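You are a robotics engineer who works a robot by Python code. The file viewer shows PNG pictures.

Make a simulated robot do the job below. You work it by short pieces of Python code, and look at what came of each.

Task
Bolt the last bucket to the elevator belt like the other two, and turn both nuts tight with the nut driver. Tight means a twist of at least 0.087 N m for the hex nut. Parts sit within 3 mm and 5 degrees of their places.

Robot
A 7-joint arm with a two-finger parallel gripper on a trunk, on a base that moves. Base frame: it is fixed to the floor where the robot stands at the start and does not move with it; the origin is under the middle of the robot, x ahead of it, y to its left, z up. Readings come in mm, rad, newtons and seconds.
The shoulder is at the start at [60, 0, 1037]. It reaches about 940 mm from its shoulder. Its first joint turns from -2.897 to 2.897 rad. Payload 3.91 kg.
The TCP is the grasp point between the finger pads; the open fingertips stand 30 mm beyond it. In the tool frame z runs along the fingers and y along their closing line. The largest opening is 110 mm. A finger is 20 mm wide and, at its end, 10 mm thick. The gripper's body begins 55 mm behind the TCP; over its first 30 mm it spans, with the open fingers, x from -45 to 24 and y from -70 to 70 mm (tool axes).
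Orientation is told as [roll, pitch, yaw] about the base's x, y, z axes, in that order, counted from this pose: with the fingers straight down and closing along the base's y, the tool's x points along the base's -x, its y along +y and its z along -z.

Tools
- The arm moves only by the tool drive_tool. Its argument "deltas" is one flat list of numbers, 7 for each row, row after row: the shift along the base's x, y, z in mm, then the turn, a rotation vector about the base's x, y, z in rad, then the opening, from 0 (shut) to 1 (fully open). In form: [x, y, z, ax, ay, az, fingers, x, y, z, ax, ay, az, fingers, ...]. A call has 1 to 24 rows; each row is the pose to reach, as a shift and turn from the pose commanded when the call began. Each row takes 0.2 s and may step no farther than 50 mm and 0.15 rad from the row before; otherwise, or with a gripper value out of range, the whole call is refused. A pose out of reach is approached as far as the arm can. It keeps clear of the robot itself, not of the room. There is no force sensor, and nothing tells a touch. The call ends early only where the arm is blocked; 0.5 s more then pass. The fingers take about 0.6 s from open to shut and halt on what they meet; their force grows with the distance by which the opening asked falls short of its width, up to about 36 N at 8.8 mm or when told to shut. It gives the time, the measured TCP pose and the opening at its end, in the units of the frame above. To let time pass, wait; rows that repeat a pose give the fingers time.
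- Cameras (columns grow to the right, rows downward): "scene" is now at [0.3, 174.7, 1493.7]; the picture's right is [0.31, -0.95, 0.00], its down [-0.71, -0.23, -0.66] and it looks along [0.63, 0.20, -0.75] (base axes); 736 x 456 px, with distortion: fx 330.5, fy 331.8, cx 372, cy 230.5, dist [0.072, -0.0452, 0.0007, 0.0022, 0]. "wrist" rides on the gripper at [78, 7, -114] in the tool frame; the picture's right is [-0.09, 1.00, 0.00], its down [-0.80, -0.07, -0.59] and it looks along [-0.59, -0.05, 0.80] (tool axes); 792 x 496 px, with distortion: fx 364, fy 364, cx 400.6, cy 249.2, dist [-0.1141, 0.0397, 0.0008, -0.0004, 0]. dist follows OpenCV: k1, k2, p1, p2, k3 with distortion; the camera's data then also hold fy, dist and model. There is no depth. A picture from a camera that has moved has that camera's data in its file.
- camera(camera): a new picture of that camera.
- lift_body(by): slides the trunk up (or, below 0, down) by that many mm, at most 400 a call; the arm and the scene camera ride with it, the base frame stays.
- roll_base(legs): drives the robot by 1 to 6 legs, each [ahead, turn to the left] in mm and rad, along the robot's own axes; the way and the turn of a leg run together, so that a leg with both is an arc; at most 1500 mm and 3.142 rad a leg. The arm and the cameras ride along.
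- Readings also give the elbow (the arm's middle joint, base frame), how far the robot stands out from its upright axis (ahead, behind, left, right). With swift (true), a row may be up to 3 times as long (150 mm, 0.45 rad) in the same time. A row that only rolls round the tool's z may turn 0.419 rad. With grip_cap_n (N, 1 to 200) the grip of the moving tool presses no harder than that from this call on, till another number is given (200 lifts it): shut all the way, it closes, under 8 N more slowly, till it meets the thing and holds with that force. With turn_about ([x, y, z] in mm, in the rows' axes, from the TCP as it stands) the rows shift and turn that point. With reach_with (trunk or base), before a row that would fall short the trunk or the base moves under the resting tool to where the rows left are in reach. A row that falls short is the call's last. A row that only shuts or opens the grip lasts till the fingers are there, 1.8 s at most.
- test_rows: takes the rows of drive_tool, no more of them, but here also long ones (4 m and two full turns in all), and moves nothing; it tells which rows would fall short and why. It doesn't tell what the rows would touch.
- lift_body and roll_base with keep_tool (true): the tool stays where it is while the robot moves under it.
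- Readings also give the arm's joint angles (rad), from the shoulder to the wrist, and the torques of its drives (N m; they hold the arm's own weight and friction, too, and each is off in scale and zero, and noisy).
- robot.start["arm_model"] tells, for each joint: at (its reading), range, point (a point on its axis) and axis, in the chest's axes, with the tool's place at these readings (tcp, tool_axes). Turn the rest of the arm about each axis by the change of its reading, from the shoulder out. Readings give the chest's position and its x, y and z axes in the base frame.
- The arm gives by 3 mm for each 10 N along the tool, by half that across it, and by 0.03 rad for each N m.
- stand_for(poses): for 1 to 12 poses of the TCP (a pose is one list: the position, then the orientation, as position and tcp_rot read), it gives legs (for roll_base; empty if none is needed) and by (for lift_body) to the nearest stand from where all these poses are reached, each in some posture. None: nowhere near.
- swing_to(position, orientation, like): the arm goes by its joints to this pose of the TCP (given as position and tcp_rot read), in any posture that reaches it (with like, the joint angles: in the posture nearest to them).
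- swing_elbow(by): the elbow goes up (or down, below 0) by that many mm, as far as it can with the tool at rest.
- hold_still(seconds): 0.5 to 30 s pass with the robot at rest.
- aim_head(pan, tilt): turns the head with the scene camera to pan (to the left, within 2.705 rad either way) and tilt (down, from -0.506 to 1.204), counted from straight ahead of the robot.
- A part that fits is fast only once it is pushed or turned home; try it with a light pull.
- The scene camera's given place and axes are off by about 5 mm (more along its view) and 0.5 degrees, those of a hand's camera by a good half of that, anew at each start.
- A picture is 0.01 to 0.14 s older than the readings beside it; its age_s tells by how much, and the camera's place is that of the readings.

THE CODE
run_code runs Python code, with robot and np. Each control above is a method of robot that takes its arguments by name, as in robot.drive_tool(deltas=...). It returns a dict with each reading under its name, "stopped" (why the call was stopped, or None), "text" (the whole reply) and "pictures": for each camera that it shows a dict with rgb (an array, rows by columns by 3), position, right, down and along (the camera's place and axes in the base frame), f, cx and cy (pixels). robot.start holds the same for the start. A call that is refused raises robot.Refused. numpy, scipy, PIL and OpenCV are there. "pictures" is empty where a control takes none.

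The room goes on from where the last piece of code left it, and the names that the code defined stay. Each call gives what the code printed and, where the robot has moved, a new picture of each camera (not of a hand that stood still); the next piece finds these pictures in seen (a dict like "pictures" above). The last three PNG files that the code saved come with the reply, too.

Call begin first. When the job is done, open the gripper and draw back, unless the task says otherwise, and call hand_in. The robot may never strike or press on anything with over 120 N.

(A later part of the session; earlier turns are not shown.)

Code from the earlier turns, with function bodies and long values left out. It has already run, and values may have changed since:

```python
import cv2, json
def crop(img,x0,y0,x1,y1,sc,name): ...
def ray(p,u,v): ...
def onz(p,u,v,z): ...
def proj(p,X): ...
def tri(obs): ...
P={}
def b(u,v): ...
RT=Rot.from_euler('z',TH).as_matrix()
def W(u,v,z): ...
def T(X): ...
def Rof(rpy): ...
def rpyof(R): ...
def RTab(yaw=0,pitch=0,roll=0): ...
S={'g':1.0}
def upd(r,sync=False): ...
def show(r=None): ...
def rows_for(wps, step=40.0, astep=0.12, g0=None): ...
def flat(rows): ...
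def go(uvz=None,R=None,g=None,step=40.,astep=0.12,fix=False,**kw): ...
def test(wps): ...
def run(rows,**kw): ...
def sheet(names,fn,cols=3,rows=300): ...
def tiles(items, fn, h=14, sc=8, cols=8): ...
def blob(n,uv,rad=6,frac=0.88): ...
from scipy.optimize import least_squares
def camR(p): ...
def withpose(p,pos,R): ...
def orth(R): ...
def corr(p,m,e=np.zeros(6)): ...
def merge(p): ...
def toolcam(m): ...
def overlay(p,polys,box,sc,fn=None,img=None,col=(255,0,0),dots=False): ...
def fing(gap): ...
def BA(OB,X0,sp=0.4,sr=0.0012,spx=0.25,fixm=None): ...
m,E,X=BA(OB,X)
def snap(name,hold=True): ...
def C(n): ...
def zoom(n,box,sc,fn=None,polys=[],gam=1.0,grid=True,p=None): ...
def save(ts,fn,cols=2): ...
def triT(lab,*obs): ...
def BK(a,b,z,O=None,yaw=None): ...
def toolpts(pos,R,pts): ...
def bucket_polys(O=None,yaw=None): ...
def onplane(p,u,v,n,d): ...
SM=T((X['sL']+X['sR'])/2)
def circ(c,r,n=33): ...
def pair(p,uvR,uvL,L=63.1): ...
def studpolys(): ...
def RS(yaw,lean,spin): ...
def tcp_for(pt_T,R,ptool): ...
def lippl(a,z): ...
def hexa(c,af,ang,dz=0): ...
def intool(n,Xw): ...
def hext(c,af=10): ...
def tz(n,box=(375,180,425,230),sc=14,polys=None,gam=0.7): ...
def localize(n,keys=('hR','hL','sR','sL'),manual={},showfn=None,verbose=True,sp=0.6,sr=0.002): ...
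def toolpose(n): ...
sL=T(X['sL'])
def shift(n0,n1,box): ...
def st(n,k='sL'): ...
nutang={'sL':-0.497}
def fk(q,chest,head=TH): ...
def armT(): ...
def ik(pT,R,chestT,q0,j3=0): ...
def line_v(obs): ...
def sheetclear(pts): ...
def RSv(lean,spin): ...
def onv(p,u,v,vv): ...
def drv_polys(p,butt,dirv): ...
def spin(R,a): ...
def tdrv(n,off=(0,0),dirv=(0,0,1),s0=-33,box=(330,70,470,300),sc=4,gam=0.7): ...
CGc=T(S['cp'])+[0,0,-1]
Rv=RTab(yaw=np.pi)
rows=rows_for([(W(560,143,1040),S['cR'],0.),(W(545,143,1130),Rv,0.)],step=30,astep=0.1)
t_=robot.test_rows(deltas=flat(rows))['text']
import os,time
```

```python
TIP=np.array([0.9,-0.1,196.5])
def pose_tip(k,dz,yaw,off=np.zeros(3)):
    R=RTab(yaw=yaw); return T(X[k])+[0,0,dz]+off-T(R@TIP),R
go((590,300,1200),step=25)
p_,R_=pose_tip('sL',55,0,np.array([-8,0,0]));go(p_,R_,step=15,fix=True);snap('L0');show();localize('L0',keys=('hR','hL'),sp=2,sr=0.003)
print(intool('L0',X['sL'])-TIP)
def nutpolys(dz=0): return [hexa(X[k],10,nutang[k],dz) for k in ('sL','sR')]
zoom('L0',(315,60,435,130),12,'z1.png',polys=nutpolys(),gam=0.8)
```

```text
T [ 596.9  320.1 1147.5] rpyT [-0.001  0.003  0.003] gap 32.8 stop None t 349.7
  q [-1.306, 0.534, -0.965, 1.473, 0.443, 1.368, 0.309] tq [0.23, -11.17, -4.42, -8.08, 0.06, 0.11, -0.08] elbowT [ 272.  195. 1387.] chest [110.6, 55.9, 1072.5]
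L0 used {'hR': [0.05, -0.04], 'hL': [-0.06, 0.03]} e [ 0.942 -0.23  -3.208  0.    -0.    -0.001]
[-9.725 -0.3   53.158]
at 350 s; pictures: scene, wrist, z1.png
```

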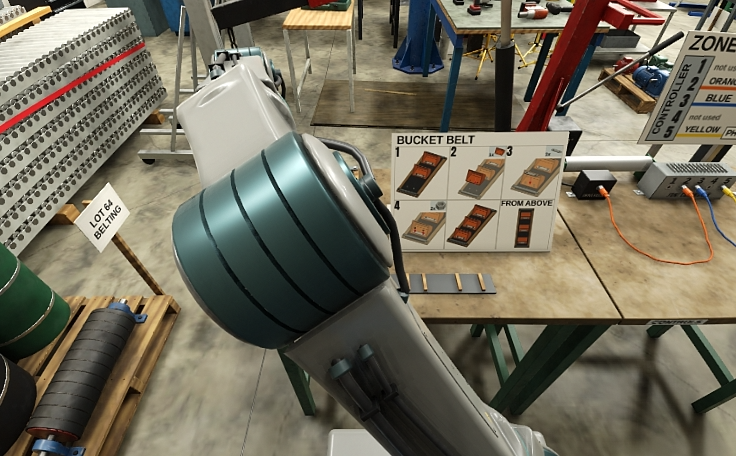

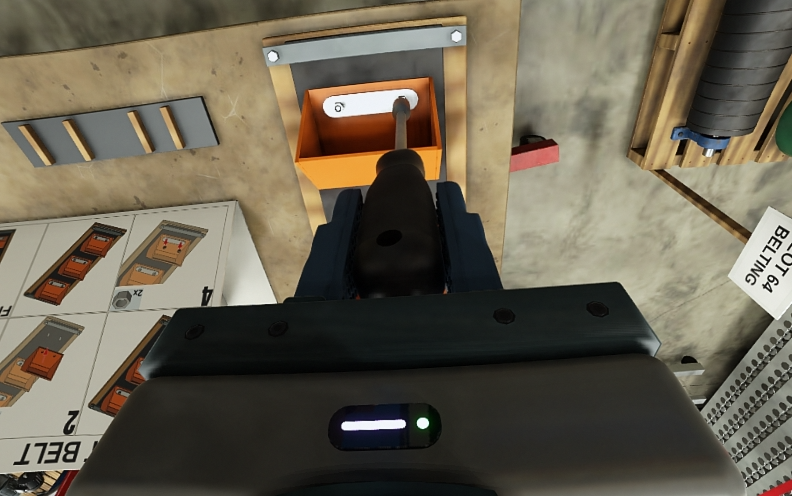

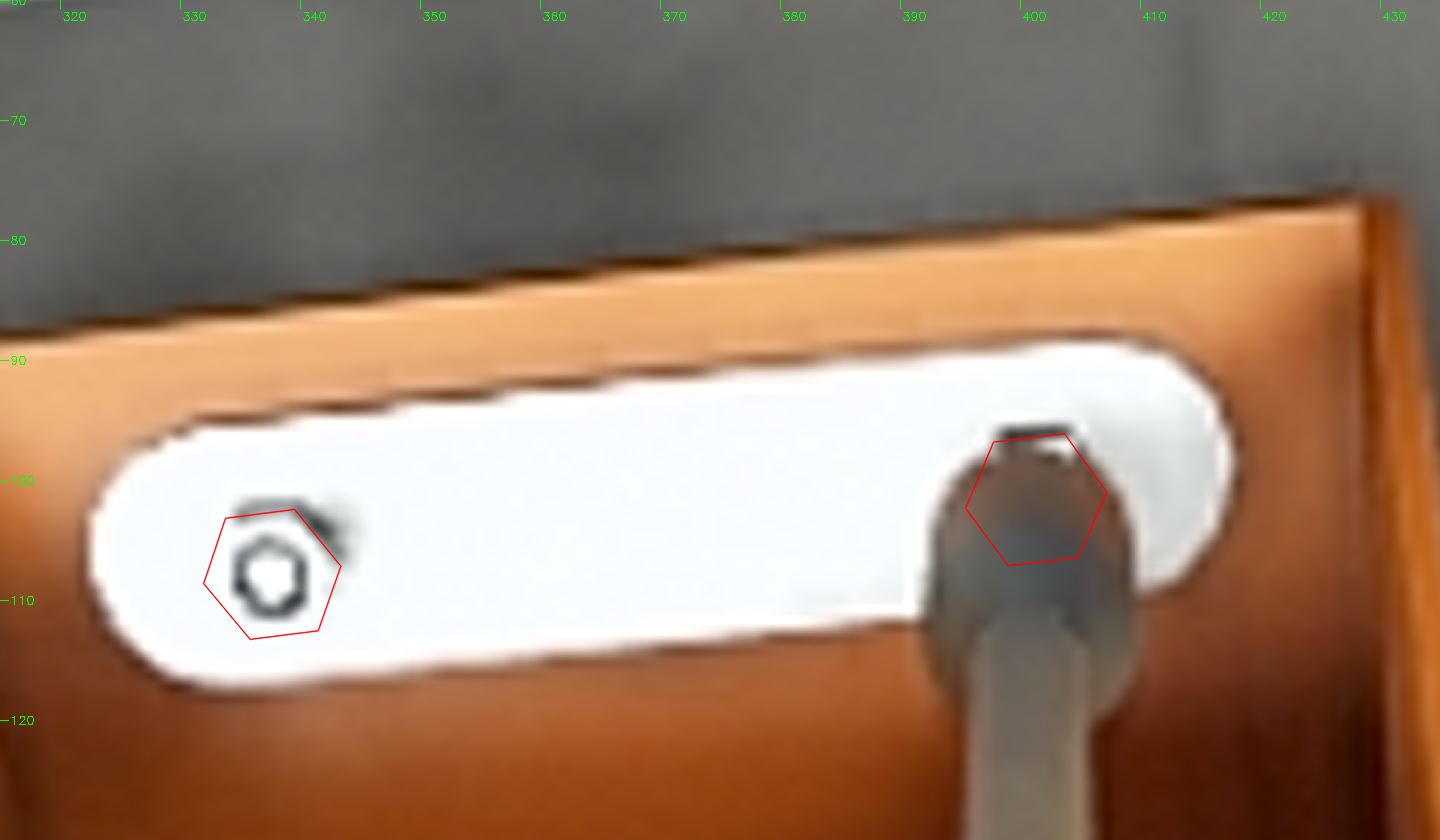

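```python
def localize(n,keys=('hR','hL'),manual={},verbose=False,sp=(1.2,1.2,0.4),sr=0.0015):
    E.pop(n,None);p=C(n);obs={}
    for k in keys:
        uv=proj(p,X[k])[0]
        if not(14<uv[0]<778 and 14<uv[1]<290): continue
        d=np.linalg.norm(X[k]-p['position']);rad=(2.4 if k[0]=='s' else 5.5)*364/d
        c=blob(n,uv,rad=rad)
        if c is not None: c=blob(n,c,rad=rad)
        if c is not None and np.linalg.norm(c-uv)<4: obs[k]=c
    obs.update({k:np.array(v) for k,v in manual.items()})
    sg=np.concatenate([np.ones(3)*sp,[sr]*3])
    def f(e):
        c=corr(P[n],m,e)
        return np.concatenate([(proj(c,X[k])[0]-uv)/0.3 for k,uv in obs.items()]+[e/sg])
    o=least_squares(f,np.zeros(6),x_scale=sg,loss='soft_l1');E[n]=o.x
    if verbose: print(n,'used',{k:(o.fun[2*i:2*i+2]*.3).round(2).tolist() for i,k in enumerate(obs)},'e',o.x.round(3))
    return obs
r=robot.swing_elbow(by=80);upd(r,True);show()
def look(n,k,verbose=False):
    snap(n);o=localize(n,verbose=verbose);d=intool(n,X[k])-TIP;r=S['r']
    print(n,'stud-tip',d.round(2),len(o),'cmdz %.1f z %.1f yaw %.3f'%(T(S['cp'])[2],P[n]['tp'][2],rpyof(RT.T@S['R'])[2]),'tq',r['joint torques'],'j7',r['joint angles'][6],'gap',r['finger_gap'])
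    return d
p_,R_=pose_tip('sL',30,0);go(p_,R_,step=10,fix=True);d=look('L1','sL',True)
go(T(S['cp'])+T(S['cR']@[d[0],d[1],0])+[0,0,-24],step=6);d=look('L2','sL',True)
def sz(n,sc=10,box=(375,80,425,130),polys=None,gam=0.8): return zoom(n,box,sc,polys=nutpolys() if polys is None else polys,gam=gam)
save([sz('L1',14),sz('L2',14)],'z1.png')
```

```text
T [ 596.8  320.4 1147.7] rpyT [-0.001  0.003  0.005] gap 32.8 stop None t 350.9
  q [-1.079, 0.429, -0.592, 1.471, 0.244, 1.316, 0.461] tq [-0.16, -11.62, -3.26, -8.7, 0.03, 0.14, 0.0] elbowT [ 289.  154. 1403.] chest [110.4, 55.9, 1072.1]
L1 used {'hR': [0.4, -0.03], 'hL': [-0.37, -0.05]} e [-0.28  -0.263 -0.292  0.     0.     0.   ]
L1 stud-tip [ 0.4   0.16 29.68] 2 cmdz 1121.2 z 1121.2 yaw -0.000 tq [0.13, -12.33, -3.19, -8.62, 0.04, 0.09, -0.04] j7 0.445 gap 32.8
L2 used {'hR': [0.45, -0.03], 'hL': [-0.35, -0.03]} e [-0.03   0.128 -0.371  0.     0.     0.   ]
L2 stud-tip [ 0.2  -0.69  5.28] 2 cmdz 1097.2 z 1096.9 yaw -0.000 tq [0.18, -12.13, -2.88, -8.31, 0.02, 0.08, 0.0] j7 0.436 gap 32.8
at 355 s; pictures: scene, wrist, z1.png
```

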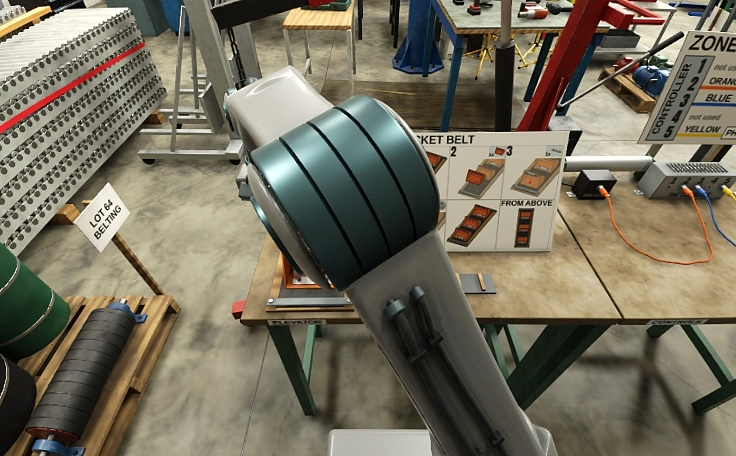

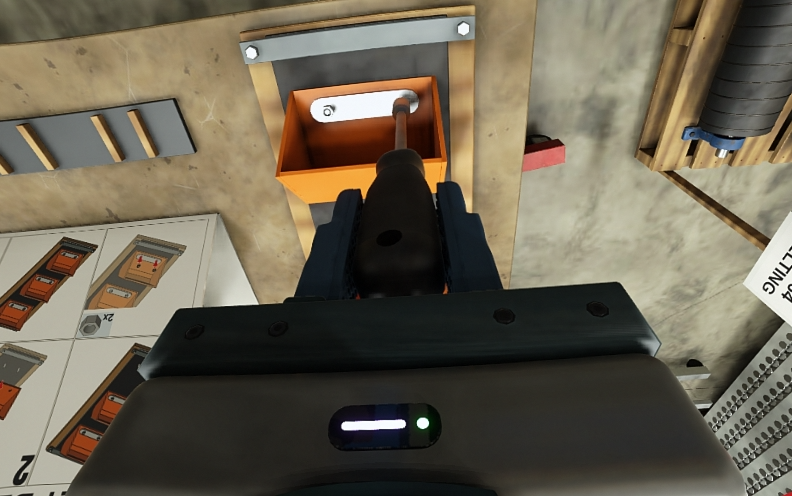

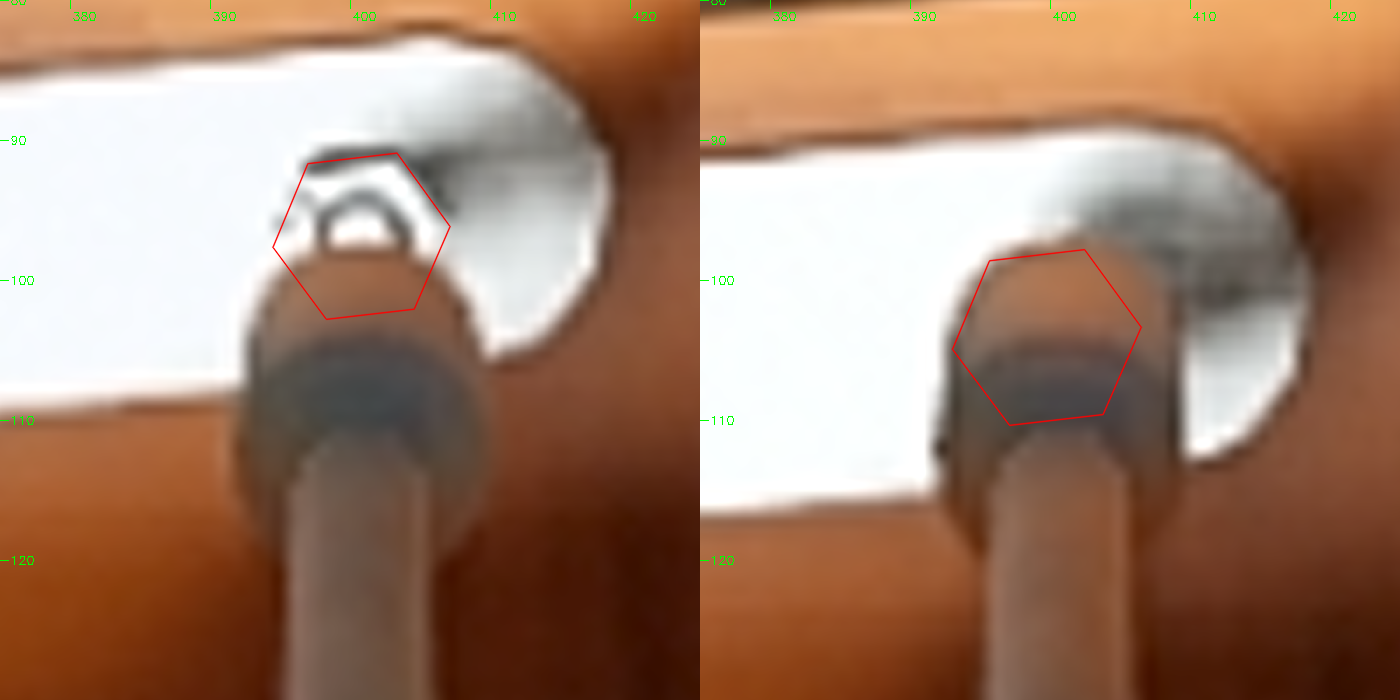

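```python
def tipcmd(): return T(S['cp']+S['cR']@TIP)
def gotip(tp,yaw=None,**kw):
    R=S['cR'] if yaw is None else RTab(yaw=yaw)
    return go(np.array(tp)-T(R@TIP),R,**kw)
TL=tipcmd()+T(S['cR']@[d[0],d[1],0]);print(TL,sL)
gotip(TL,0.32);d=look('L3','sL')
TL=TL+T(S['cR']@[d[0],d[1],0])*0.7
z0=TL[2]-d[2]   # commanded tip height at which the tip is level with the stud tip
for i,dz in enumerate([1,-0.5,-2,-3.5]):
    gotip([TL[0],TL[1],z0+dz],step=2);d=look('L4_%d'%i,'sL')
    if S['r']['joint torques'][3]>-7.2: break
```

```text
[604.733 317.569 900.698] [605.335 318.103 894.698]
L3 stud-tip [-0.14  1.28  6.44] 1 cmdz 1097.2 z 1097.7 yaw 0.322 tq [0.25, -12.54, -2.72, -8.43, 0.03, 0.13, -0.01] j7 0.147 gap 32.8
L4_0 stud-tip [-0.67  0.67  2.22] 1 cmdz 1091.8 z 1093.4 yaw 0.322 tq [0.19, -11.0, -2.38, -7.32, 0.05, 0.03, -0.05] j7 0.147 gap 32.8
L4_1 stud-tip [-0.67  0.65  2.24] 1 cmdz 1090.3 z 1093.5 yaw 0.322 tq [0.08, -9.74, -2.05, -5.87, 0.06, 0.01, -0.04] j7 0.148 gap 32.8
at 359 s; pictures: scene, wrist
```

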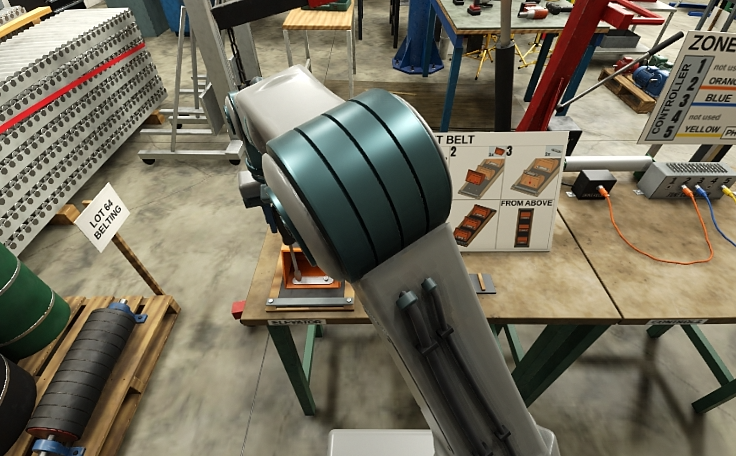

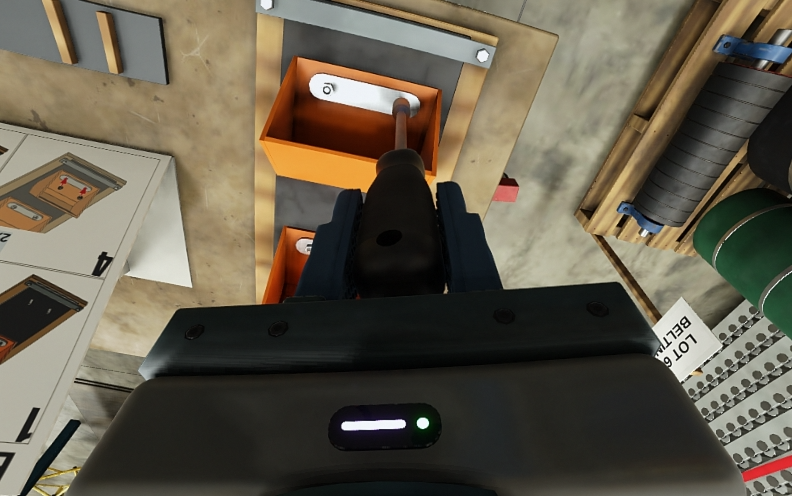

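```python
TIP=np.array([0.35,-0.1,198.7])
TL=tipcmd();print(TL)
ZC=T(S['cp'])[2]+3.0-198.7   # commanded tip height at first touch
TL=TL+T(S['cR']@[0,0.6,0])
gotip([TL[0],TL[1],ZC+3]);d=look('L5','sL')
gotip([TL[0],TL[1],ZC-1.8],step=2);d=look('L6','sL')
zprev=d[2]
for i,y in enumerate(np.arange(0.22,-0.8,-0.1)):
    gotip([TL[0],TL[1],ZC-1.8],y);d=look('L7_%d'%i,'sL')
    if S['r']['joint torques'][3]<-7.9 and d[2]<-0.8: break
```

```text
[605.064 318.626 891.561]
L5 stud-tip [ 0.37 -0.93  3.42] 1 cmdz 1096.3 z 1096.8 yaw 0.322 tq [0.13, -12.42, -2.76, -8.46, 0.0, 0.09, -0.06] j7 0.152 gap 32.8
L6 stud-tip [ 0.21 -0.39 -0.5 ] 1 cmdz 1091.5 z 1092.9 yaw 0.322 tq [0.19, -11.21, -2.33, -7.17, 0.03, 0.08, -0.05] j7 0.15 gap 32.8
L7_0 stud-tip [ 0.27 -0.65 -0.93] 2 cmdz 1091.5 z 1092.7 yaw 0.226 tq [0.15, -11.06, -2.22, -7.03, 0.12, 0.06, -0.07] j7 0.241 gap 32.8
L7_1 stud-tip [ 0.05 -0.91 -0.12] 2 cmdz 1091.5 z 1093.7 yaw 0.122 tq [-0.1, -11.18, -2.36, -7.25, -0.05, 0.03, -0.04] j7 0.335 gap 32.8
L7_2 stud-tip [ 0.01 -0.98 -0.02] 2 cmdz 1091.5 z 1093.8 yaw 0.021 tq [0.37, -11.07, -2.1, -6.68, 0.02, 0.12, -0.04] j7 0.429 gap 32.8
L7_3 stud-tip [-0.11 -0.91 -0.66] 2 cmdz 1091.5 z 1093.2 yaw -0.081 tq [0.18, -11.45, -2.46, -6.82, 0.11, 0.21, -0.04] j7 0.524 gap 32.8
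L7_4 stud-tip [-0.16 -1.01 -0.52] 2 cmdz 1091.5 z 1093.2 yaw -0.178 tq [0.08, -10.93, -2.72, -6.85, 0.06, 0.11, -0.01] j7 0.614 gap 32.8
L7_5 stud-tip [-0.55 -1.66  0.17] 1 cmdz 1091.5 z 1093.6 yaw -0.281 tq [-0.01, -11.08, -2.64, -7.07, 0.04, 0.02, -0.05] j7 0.709 gap 32.8
L7_6 stud-tip [-0.79 -1.72  0.26] 1 cmdz 1091.5 z 1093.7 yaw -0.379 tq [-0.14, -10.8, -2.84, -6.61, -0.03, 0.19, -0.03] j7 0.789 gap 32.8
L7_7 stud-tip [-0.56 -1.57 -0.25] 1 cmdz 1091.5 z 1093.2 yaw -0.478 tq [0.12, -10.8, -2.86, -6.5, 0.04, 0.11, -0.04] j7 0.878 gap 32.8
L7_8 stud-tip [-1.21 -1.82  0.55] 1 cmdz 1091.5 z 1094.0 yaw -0.581 tq [0.17, -10.95, -2.98, -6.53, 0.02, 0.11, -0.07] j7 0.974 gap 32.8
L7_9 stud-tip [-0.96 -1.58 -0.37] 1 cmdz 1091.5 z 1093.1 yaw -0.678 tq [-0.08, -10.9, -3.22, -6.44, 0.05, 0.11, -0.05] j7 1.063 gap 32.8
L7_10 stud-tip [-1.22 -1.68  0.06] 1 cmdz 1091.5 z 1093.5 yaw -0.780 tq [0.13, -10.6, -3.01, -6.85, 0.0, 0.07, -0.02] j7 1.157 gap 32.8
at 373 s; pictures: scene, wrist
```

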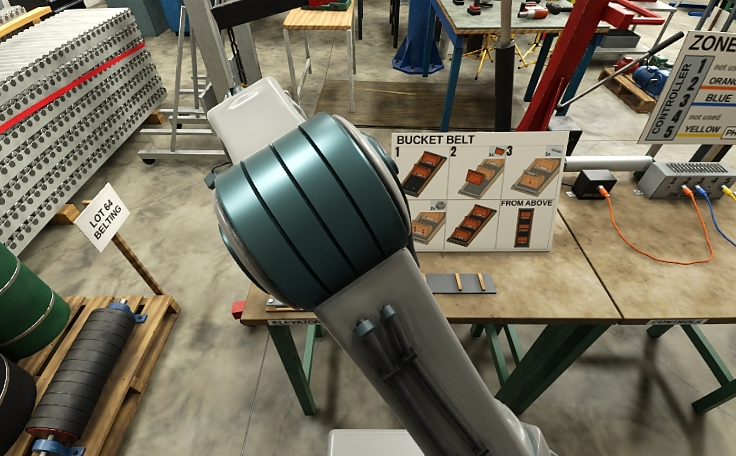

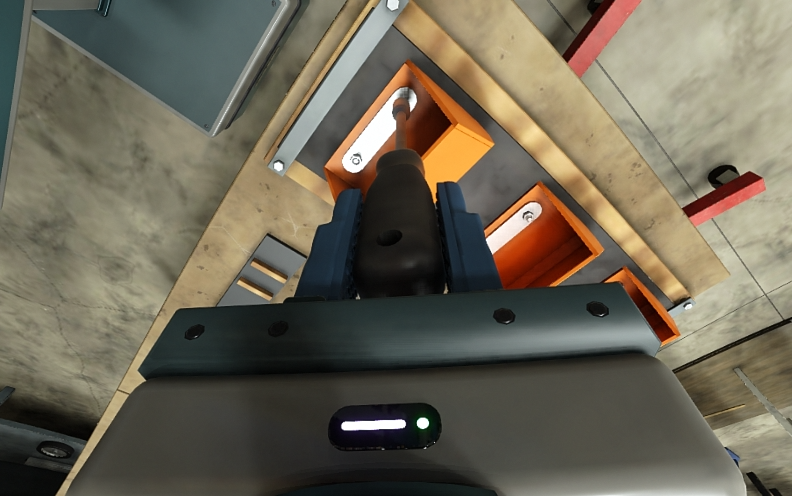

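```python
gotip([TL[0],TL[1],ZC+12],step=4);gotip([TL[0]+6,TL[1],ZC+30],0.0,step=8);d=look('L8','sL',True)
save([sz('L7_10',14),sz('L8',14,box=(375,65,425,115))],'z1.png')
```

```text
L8 used {'hR': [0.55, -0.14], 'hL': [-0.63, 0.03]} e [-0.393 -0.584 -0.37  -0.     0.    -0.   ]
L8 stud-tip [ 5.27 -0.74 30.15] 2 cmdz 1123.3 z 1124.0 yaw -0.004 tq [0.2, -12.07, -3.04, -8.43, 0.01, 0.12, 0.03] j7 0.452 gap 32.8
at 377 s; pictures: scene, wrist, z1.png
```

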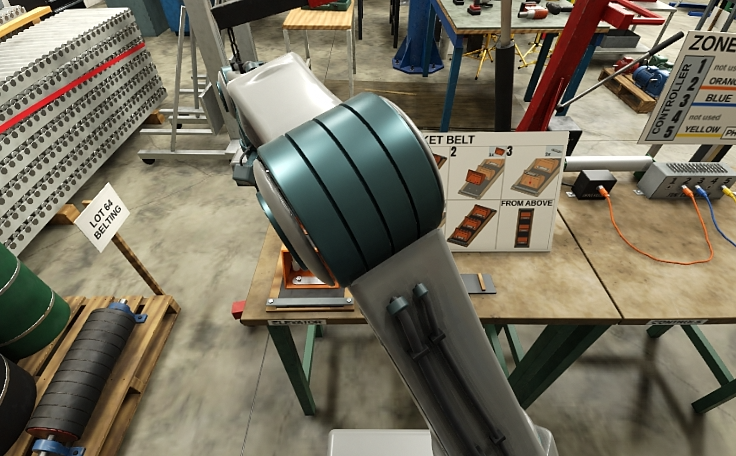

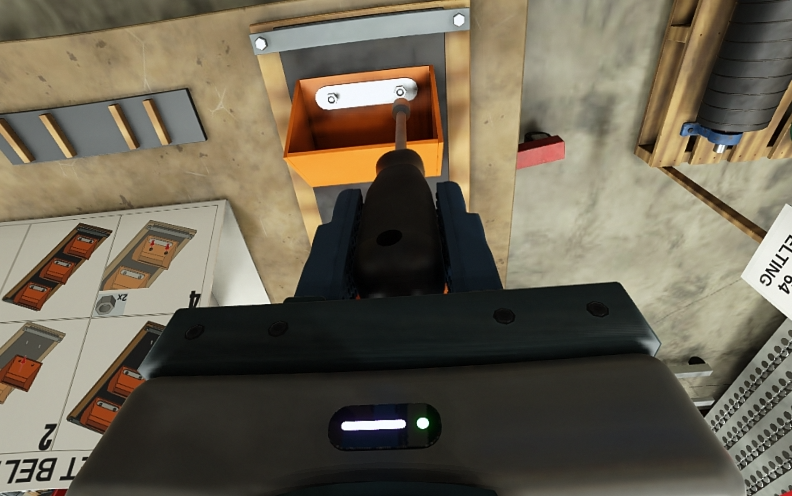

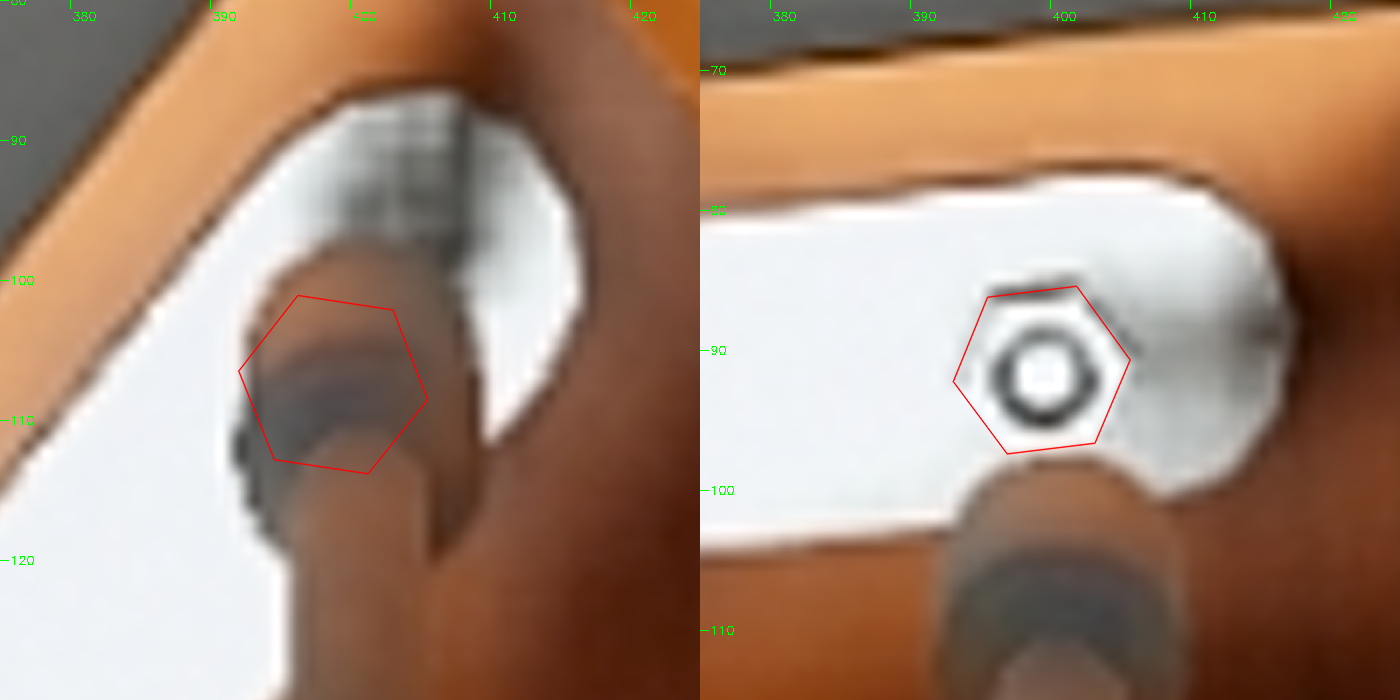

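```python
def ring(n,k):
    p=C(n);uv=proj(p,X[k])[0];g=p['rgb'].astype(np.float32).mean(2);sc=6;h=8;R_=3.0*364/np.linalg.norm(X[k]-p['position'])
    M=np.array([[sc,0,sc*(h-uv[0])],[0,sc,sc*(h-uv[1])]],float)
    t=cv2.warpAffine(g,M,(2*h*sc+1,2*h*sc+1),flags=cv2.INTER_CUBIC)
    hh=int(5*sc);yy,xx=np.mgrid[-hh:hh+1,-hh:hh+1]/sc;rr=np.hypot(xx,yy)
    tpl=(-np.exp(-((rr-R_*0.95)/0.8)**2)).astype(np.float32)
    cc=cv2.matchTemplate(t,tpl,cv2.TM_CCOEFF_NORMED);_,mx,_,loc=cv2.minMaxLoc(cc)
    return uv+(np.array(loc)+hh-h*sc)/sc,mx
for n,k in [('L8','sL'),('L8','sR'),('L0','sR'),('L1','sR'),('L2','sR'),('L6','sR'),('L7_4','sR'),('L7_10','sR')]:
    uv,mx=ring(n,k);print(n,k,(uv-proj(C(n),X[k])[0]).round(2),round(mx,2))
def centre(k,tp,yaw,tag,tol=0.35,nmax=5):
    tp=np.array(tp,float)
    for i in range(nmax):
        gotip(tp,yaw,step=8);d=look('%s_%d'%(tag,i),k)
        if np.hypot(*d[:2])<tol: break
        tp=tp+T(S['cR']@[d[0],d[1],0])*0.7
    return tipcmd()
t_=centre('sL',[TL[0],TL[1]-0.6,ZC+2],-0.2,'L9')
gotip(t_-[0,0,4.5],step=2);d=look('L10','sL')
```

```text
L8 sL [0.17 0.5 ] 0.89
L8 sR [-0.33  0.67] 0.78
L0 sR [-0.17  0.33] 0.74
L1 sR [-0.33  0.67] 0.8
L2 sR [-0.33  0.5 ] 0.81
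L6 sR [-0.67  0.5 ] 0.86
L7_4 sR [-0.33  0.5 ] 0.76
L7_10 sR [0.5  0.17] 0.69
L9_0 stud-tip [-0.17  0.09  1.24] 2 cmdz 1095.3 z 1094.9 yaw -0.196 tq [0.08, -12.58, -3.14, -8.15, -0.01, 0.1, -0.06] j7 0.625 gap 32.8
L10 stud-tip [ 0.01 -0.32 -0.4 ] 2 cmdz 1090.8 z 1093.4 yaw -0.197 tq [-0.05, -10.42, -2.31, -6.56, 0.13, 0.15, -0.04] j7 0.627 gap 32.8
at 380 s; pictures: scene, wrist
```

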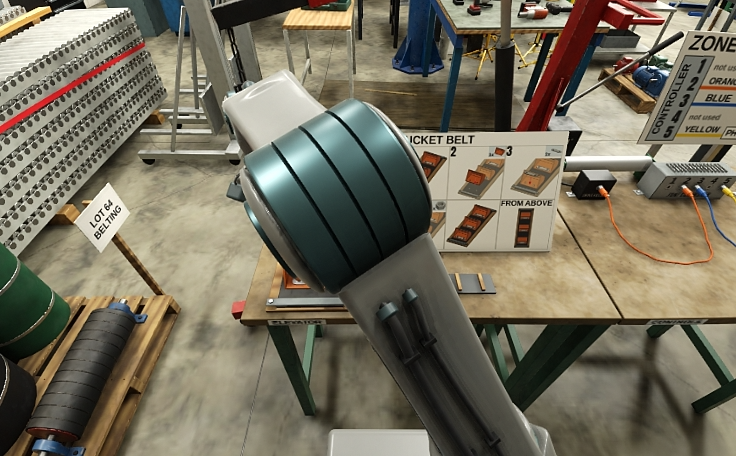

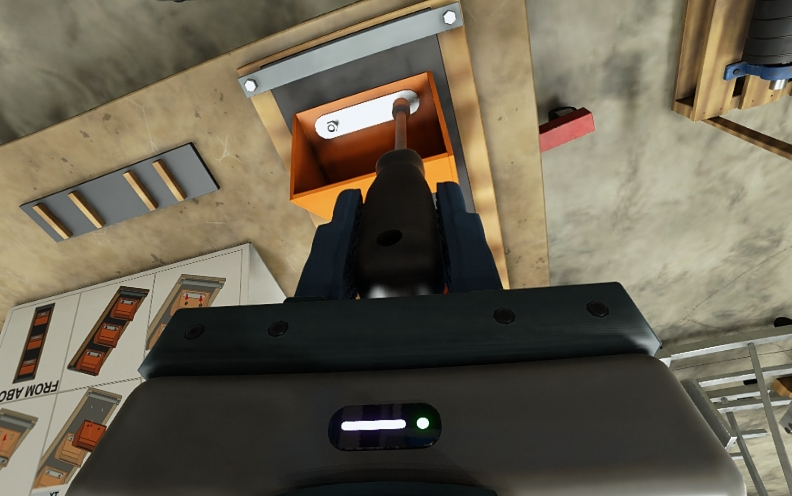

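```python
tp=tipcmd()
gotip(tp,-0.2-0.44,astep=0.08);d=look('L11','sL')
gotip([tp[0],tp[1],ZC+12],step=4);gotip([tp[0]+6,tp[1],ZC+30],0.0,step=8);d=look('L12','sL',True)
save([sz('L8',14,box=(375,65,425,115),polys=[]),sz('L12',14,box=(375,65,425,115),polys=[])],'z1.png')
```

```text
L11 stud-tip [-0.43 -0.94 -0.25] 1 cmdz 1090.8 z 1093.2 yaw -0.636 tq [-0.17, -10.1, -2.93, -6.06, 0.1, 0.08, -0.03] j7 1.018 gap 32.8
L12 used {'hR': [0.49, -0.13], 'hL': [-0.56, 0.05]} e [ 0.145 -0.337 -0.346  0.     0.    -0.   ]
L12 stud-tip [ 5.07  0.24 29.87] 2 cmdz 1123.3 z 1123.6 yaw -0.003 tq [0.14, -12.3, -2.9, -8.81, 0.02, 0.1, -0.03] j7 0.452 gap 32.8
at 385 s; pictures: scene, wrist, z1.png
```

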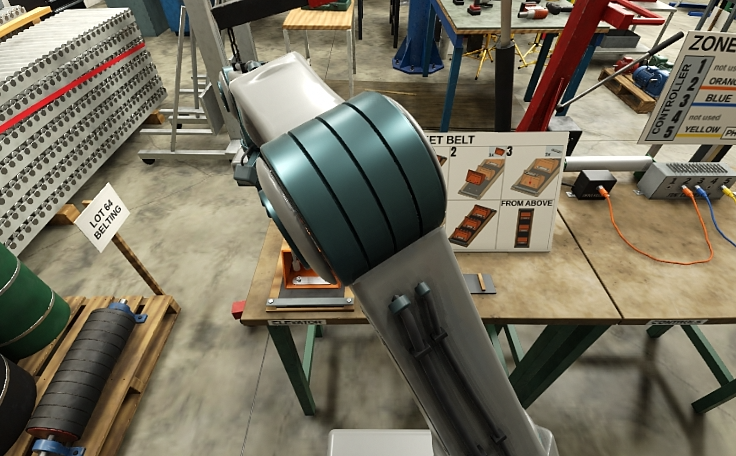

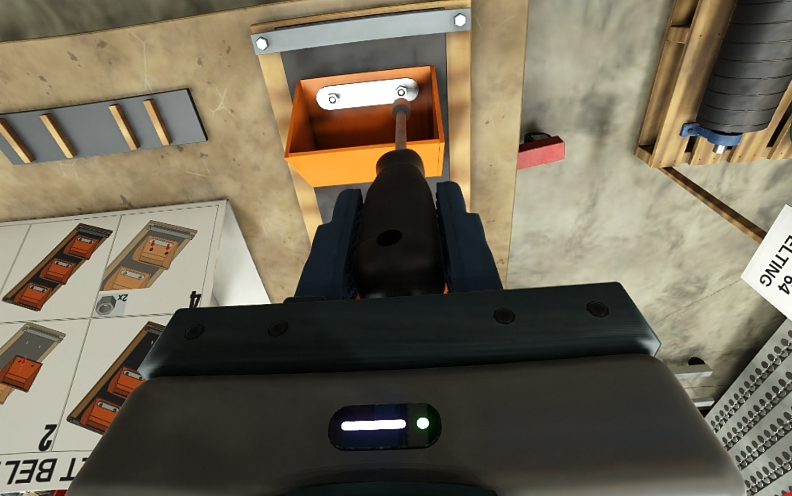

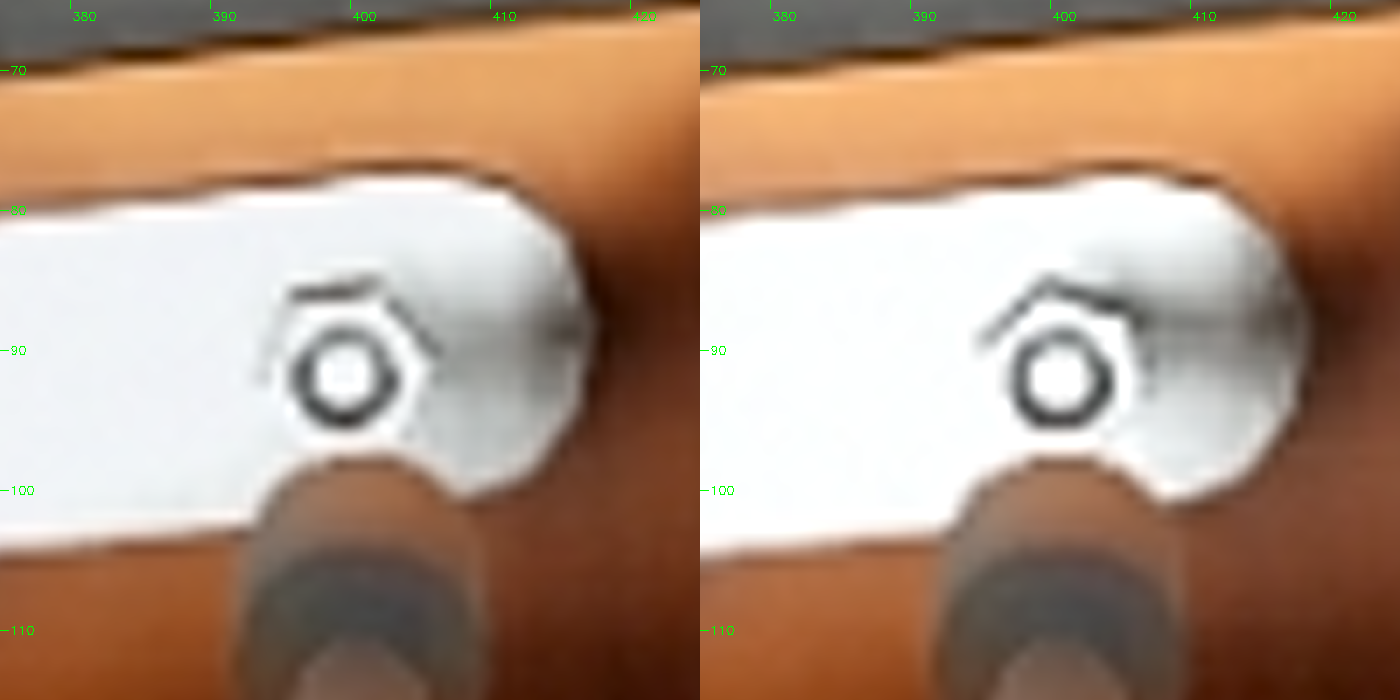

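```python
def wiggle(tp,yaw,r=1.5,n=2,dyaw=0.0):
    rows=[]
    for i in range(1,8*n+1):
        rr=r*min(1,i/3,(8*n-i)/3);a=i*np.pi/4;R=RTab(yaw=yaw+dyaw*i/(8*n))
        rows.append((W(*(np.array(tp)+[rr*np.cos(a),rr*np.sin(a),0]))-R@TIP,R,0.))
    return run(rows)
nut=0.04;base=np.array([tp[0],tp[1],ZC+2.5]);got=False
for j,rel in enumerate([0.28,0.85,0.03,0.58]):
    y=nut+rel; y-=np.pi/3*round((y-0.0)/(np.pi/3))
    base=centre('sL',base,y,'L13_%d'%j,nmax=3,tol=0.4)
    pr=np.array([base[0],base[1],ZC-2.2])
    gotip(pr,step=2);d=look('L14_%d'%j,'sL')
    if d[2]>-1.5:
        wiggle(pr,y);d=look('L15_%d'%j,'sL')
    if d[2]<-1.5: got=True;break
    gotip(base,step=3)
print(got,y)
```

```text
L13_0_0 stud-tip [-1.05  0.69  2.93] 1 cmdz 1095.8 z 1096.4 yaw 0.322 tq [0.23, -12.27, -2.73, -8.65, 0.01, 0.07, -0.06] j7 0.145 gap 32.8
L13_0_1 stud-tip [0.05 0.84 2.29] 1 cmdz 1095.8 z 1095.7 yaw 0.322 tq [0.11, -12.34, -2.71, -8.38, 0.01, 0.07, -0.02] j7 0.143 gap 32.8
L13_0_2 stud-tip [ 0.12 -0.11  2.31] 1 cmdz 1095.8 z 1095.7 yaw 0.322 tq [0.18, -12.39, -2.59, -8.46, 0.0, 0.08, -0.04] j7 0.145 gap 32.8
L14_0 stud-tip [ 0.37 -0.2   0.09] 1 cmdz 1091.1 z 1093.5 yaw 0.321 tq [0.0, -10.92, -2.59, -7.53, -0.2, 0.2, 0.01] j7 0.141 gap 32.8
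L15_0 stud-tip [ 0.08 -0.08  0.1 ] 1 cmdz 1091.1 z 1093.5 yaw 0.321 tq [0.36, -11.19, -2.4, -7.02, -0.1, 0.13, -0.05] j7 0.143 gap 32.8
L13_1_0 stud-tip [ 0.93 -1.02  1.65] 2 cmdz 1095.8 z 1095.3 yaw -0.152 tq [0.27, -12.3, -3.14, -8.16, 0.02, 0.08, -0.07] j7 0.586 gap 32.8
L13_1_1 stud-tip [-1.3  -0.21  2.11] 2 cmdz 1095.8 z 1096.0 yaw -0.159 tq [0.14, -12.37, -2.92, -8.33, 0.01, 0.12, -0.05] j7 0.592 gap 32.8
L13_1_2 stud-tip [-1.03  0.56  1.88] 2 cmdz 1095.8 z 1095.5 yaw -0.159 tq [0.14, -12.33, -3.08, -8.32, -0.01, 0.1, -0.06] j7 0.59 gap 32.8
L14_1 stud-tip [-0.78  0.89 -0.14] 2 cmdz 1091.1 z 1093.8 yaw -0.159 tq [-0.05, -11.11, -2.56, -7.07, 0.03, 0.05, -0.03] j7 0.588 gap 32.8
L15_1 stud-tip [-0.6   0.66 -0.64] 2 cmdz 1091.1 z 1093.1 yaw -0.159 tq [0.19, -10.96, -2.39, -7.12, 0.04, -0.01, -0.08] j7 0.59 gap 32.8
L13_2_0 stud-tip [ 0.21 -0.34  2.29] 2 cmdz 1095.8 z 1096.0 yaw 0.069 tq [0.1, -12.53, -3.02, -8.19, 0.01, 0.13, 0.01] j7 0.375 gap 32.8
L13_2_1 stud-tip [0.23 0.51 2.73] 2 cmdz 1095.8 z 1096.5 yaw 0.069 tq [-0.13, -12.41, -2.85, -8.25, 0.02, 0.09, -0.09] j7 0.375 gap 32.8
L13_2_2 stud-tip [0.24 0.46 2.69] 2 cmdz 1095.8 z 1096.4 yaw 0.069 tq [0.47, -12.17, -2.99, -8.26, -0.01, 0.13, -0.05] j7 0.375 gap 32.8
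L14_2 stud-tip [-0.42 -0.12 -0.35] 2 cmdz 1091.1 z 1093.5 yaw 0.069 tq [0.06, -11.06, -2.74, -7.02, 0.0, 0.09, -0.03] j7 0.375 gap 32.8
L15_2 stud-tip [-0.45 -0.15 -0.41] 2 cmdz 1091.1 z 1093.4 yaw 0.069 tq [0.3, -11.06, -2.32, -6.99, 0.01, 0.13, -0.04] j7 0.375 gap 32.8
L13_3_0 stud-tip [-0.48  0.07  1.56] 1 cmdz 1095.8 z 1095.0 yaw -0.425 tq [0.33, -12.56, -3.44, -8.28, -0.01, 0.15, -0.06] j7 0.831 gap 32.8
L13_3_1 stud-tip [-0.47  0.09  1.56] 1 cmdz 1095.8 z 1095.0 yaw -0.425 tq [0.27, -12.09, -3.29, -8.23, -0.01, 0.09, -0.04] j7 0.831 gap 32.8
L13_3_2 stud-tip [-0.27  0.41  1.79] 1 cmdz 1095.8 z 1095.2 yaw -0.425 tq [-0.05, -12.26, -3.18, -8.23, 0.03, 0.08, -0.07] j7 0.831 gap 32.8
L14_3 stud-tip [-0.08  0.26  0.13] 1 cmdz 1091.1 z 1093.6 yaw -0.424 tq [-0.07, -10.79, -2.88, -7.01, 0.1, 0.03, -0.01] j7 0.829 gap 32.8
L15_3 stud-tip [-0.26 -0.01  0.51] 1 cmdz 1091.1 z 1093.9 yaw -0.424 tq [-0.02, -11.18, -3.03, -6.83, 0.17, 0.02, -0.01] j7 0.831 gap 32.8
False -0.42719755119659764
at 425 s; pictures: scene, wrist
```

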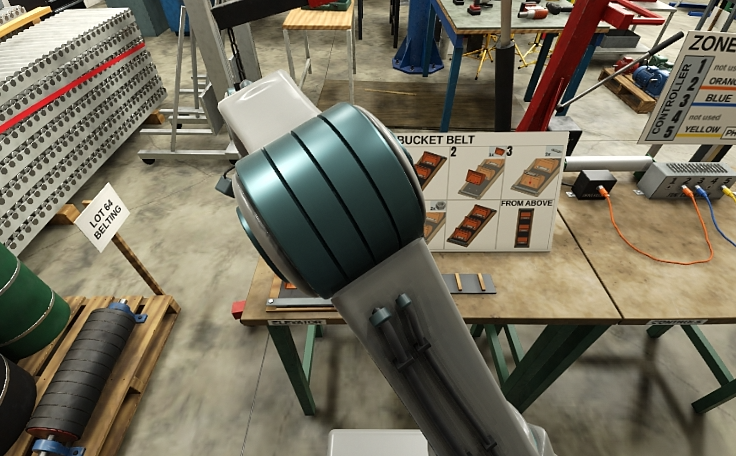

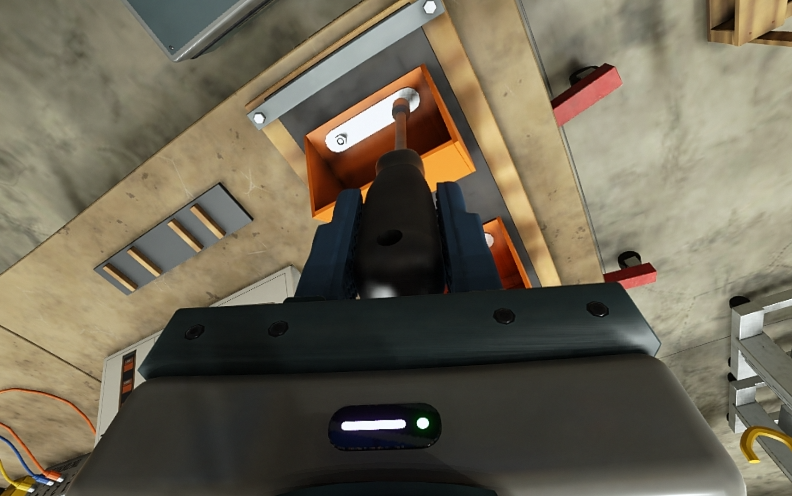

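```python
gotip([base[0],base[1],ZC+14],step=4)
gotip([base[0]+6,base[1],ZC+30],0.0,step=8);d=look('L16','sL')
gotip([SM[0],SM[1],ZC+14],step=8);gotip([SM[0],SM[1],ZC-1],step=4)
for i,dz in enumerate([-3,-4.5,-6,-7.5,-9,-10.5,-12]):
    gotip([SM[0],SM[1],ZC+dz]);d=look('L17_%d'%i,'sL')
    if S['r']['joint torques'][3]>-7.2: break
gotip([SM[0],SM[1],ZC+14],step=5)
localize('k2');localize('k3')
a,b_=pair(C('k2'),(340.3,167.8),(458,158.2));print('strip top',T(a),T(b_))
a,b_=pair(C('k2'),(338.8,179.7),(460.2,170));print('stud tips',T(a),T(b_))
print('k3 strip/nut top/stud',[T(onplane(C('k3'),u,v,RT[:,0],605.4)).round(1) for u,v in [(345.8,198.3),(346.2,213.3),(346.2,212.3),(459,189),(461.2,203.8),(461.2,203)]])
save([sz('L12',14,box=(375,65,425,115),polys=[]),sz('L16',14,box=(375,65,425,115),polys=[])],'z1.png')
```

```text
L16 stud-tip [ 6.38  0.09 29.9 ] 2 cmdz 1123.3 z 1123.6 yaw -0.002 tq [0.14, -12.46, -2.92, -8.38, 0.01, 0.12, -0.01] j7 0.442 gap 32.8
L17_0 stud-tip [ 0.29 32.14 -3.32] 2 cmdz 1090.3 z 1090.5 yaw -0.002 tq [-0.12, -11.71, -3.13, -8.5, 0.0, 0.06, 0.01] j7 0.393 gap 32.8
L17_1 stud-tip [ 0.35 31.94 -5.  ] 2 cmdz 1088.8 z 1088.8 yaw -0.002 tq [0.22, -11.82, -2.63, -8.04, 0.0, 0.09, 0.01] j7 0.393 gap 32.8
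L17_2 stud-tip [ 0.44 31.69 -6.11] 2 cmdz 1087.3 z 1087.7 yaw -0.002 tq [0.06, -11.85, -2.66, -8.27, 0.01, 0.11, -0.08] j7 0.393 gap 32.8
L17_3 stud-tip [ 0.59 31.42 -7.84] 2 cmdz 1085.8 z 1086.0 yaw -0.002 tq [0.1, -11.86, -2.83, -8.29, 0.02, 0.11, -0.03] j7 0.391 gap 32.8
L17_4 stud-tip [-0.41 31.49 -8.98] 2 cmdz 1084.3 z 1085.0 yaw -0.002 tq [-0.05, -11.75, -2.76, -8.11, 0.01, 0.08, -0.02] j7 0.393 gap 32.8
L17_5 stud-tip [ -0.31  32.   -10.1 ] 2 cmdz 1082.8 z 1083.6 yaw -0.002 tq [0.05, -11.11, -2.61, -7.06, -0.06, 0.1, -0.02] j7 0.389 gap 32.8
strip top [605.222 254.973 885.153] [605.238 318.073 885.153]
stud tips [605.193 254.96  894.531] [605.211 318.06  894.531]
k3 strip/nut top/stud [array([605.4, 255.1, 885.3]), array([605.4, 255.4, 894.5]), array([605.4, 255.4, 893.9]), array([605.4, 318. , 885.3]), array([605.4, 318.2, 894.4]), array([605.4, 318.3, 893.9])]
at 438 s; pictures: scene, wrist, z1.png
```

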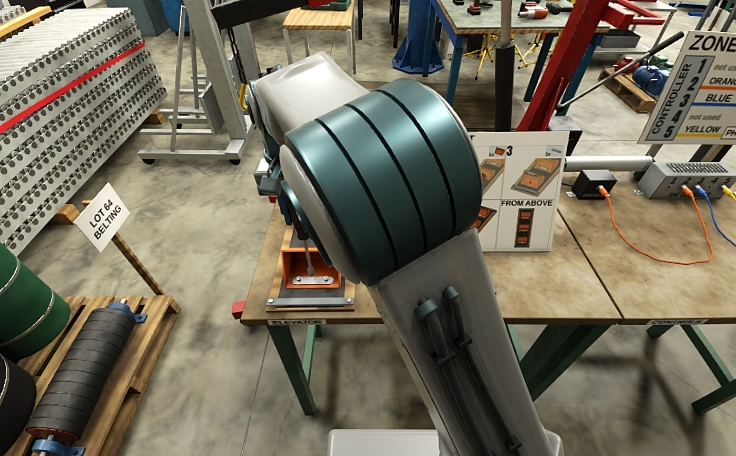

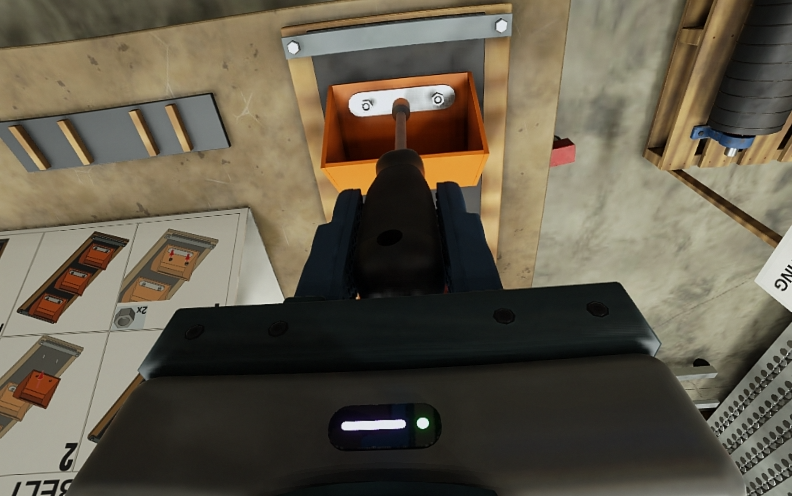

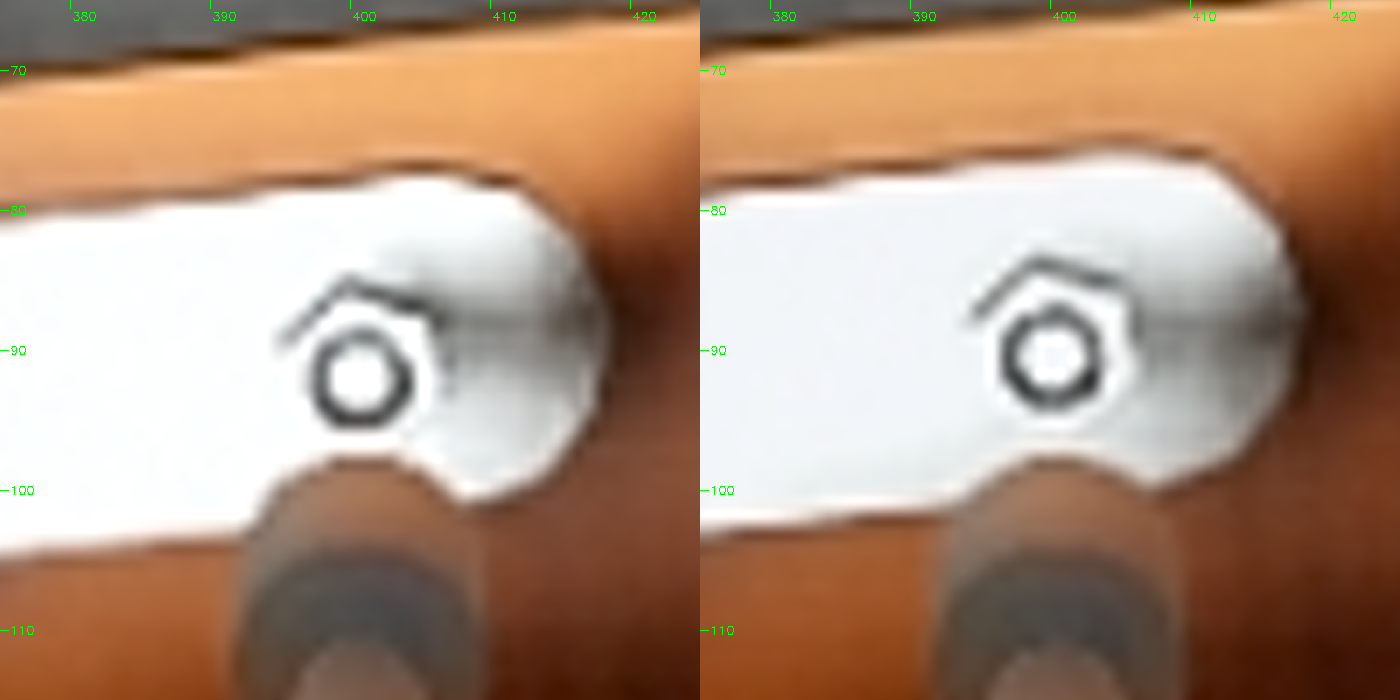

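```python
TIP=np.array([0.55,-0.1,198.6])
def turn(tp,y0,y1,dz=0.0,astep=0.14):
    n=max(1,int(np.ceil(abs(y1-y0)/astep)));rows=[]
    for i in range(1,n+1):
        R=RTab(yaw=y0+(y1-y0)*i/n);rows.append((W(*(np.array(tp)+[0,0,dz*i/n]))-R@TIP,R,0.))
    return run(rows)
gotip([base[0],base[1],ZC+14],step=8)
base=centre('sL',[base[0],base[1],ZC+4],0.0,'L18',tol=0.4,nmax=3)
turn(base,0,2.1);base=centre('sL',base,2.1,'L19',tol=0.5,nmax=2)
pr=np.array([base[0],base[1],ZC-2.4]);gotip(pr,step=2);look('L20','sL')
y=2.1
for i in range(6):
    turn(pr,y,y-0.7);y-=0.7;look('L21_%d'%i,'sL')
save([sz(n,8,polys=[circ(X['sL'],3)]) for n in ['L20']+['L21_%d'%i for i in range(6)]],'z1.png',4)
```

```text
L18_0 stud-tip [ 0.21 -0.42  3.49] 2 cmdz 1097.2 z 1097.1 yaw -0.002 tq [0.05, -12.41, -2.99, -8.71, 0.02, 0.08, -0.02] j7 0.435 gap 32.8
L18_1 stud-tip [ 0.26 -0.4   3.49] 2 cmdz 1097.2 z 1097.1 yaw -0.002 tq [-0.07, -12.26, -3.12, -8.22, 0.01, 0.1, -0.05] j7 0.435 gap 32.8
L18_2 stud-tip [0.34 0.34 4.49] 2 cmdz 1097.2 z 1098.2 yaw -0.002 tq [-0.03, -12.1, -3.04, -8.44, 0.0, 0.1, 0.0] j7 0.433 gap 32.8
L19_0 stud-tip [-1.37  1.56  4.7 ] 1 cmdz 1097.2 z 1098.1 yaw 2.098 tq [0.04, -12.65, -1.12, -8.7, -0.04, 0.08, -0.02] j7 -1.494 gap 32.8
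L19_1 stud-tip [ 0.47 -1.97  4.58] 0 cmdz 1097.2 z 1097.9 yaw 2.100 tq [0.0, -12.44, -1.02, -8.8, -0.03, 0.09, -0.09] j7 -1.492 gap 32.8
L20 stud-tip [ 1.54 -1.32 -0.03] 0 cmdz 1090.8 z 1093.3 yaw 2.099 tq [0.04, -10.88, -0.92, -6.97, 0.04, 0.1, -0.03] j7 -1.492 gap 32.8
L21_0 stud-tip [-0.67 -0.61  0.12] 1 cmdz 1090.8 z 1093.5 yaw 1.405 tq [0.17, -10.96, -1.7, -7.03, 0.01, 0.05, 0.01] j7 -0.852 gap 32.8
L21_1 stud-tip [-0.6  -1.01 -0.7 ] 1 cmdz 1090.8 z 1092.6 yaw 0.698 tq [0.41, -10.97, -2.32, -6.64, -0.19, 0.19, -0.06] j7 -0.211 gap 32.8
L21_2 stud-tip [-0.92 -0.91 -0.57] 2 cmdz 1090.8 z 1093.1 yaw -0.002 tq [0.13, -11.1, -2.75, -6.57, -0.14, 0.23, -0.05] j7 0.438 gap 32.8
L21_3 stud-tip [-1.62 -0.76 -0.47] 1 cmdz 1090.8 z 1092.8 yaw -0.699 tq [0.24, -10.49, -3.45, -6.27, -0.16, 0.29, 0.01] j7 1.063 gap 32.8
L21_4 stud-tip [-0.7   0.82 -1.12] 2 cmdz 1090.8 z 1092.3 yaw -1.401 tq [0.37, -10.56, -3.87, -6.21, -0.13, 0.17, -0.05] j7 1.696 gap 32.8
L21_5 stud-tip [-0.25  1.03 -1.04] 1 cmdz 1090.8 z 1092.3 yaw -2.101 tq [0.68, -10.61, -4.98, -5.68, -0.26, 0.14, -0.05] j7 2.316 gap 32.8
at 460 s; pictures: scene, wrist, z1.png
```

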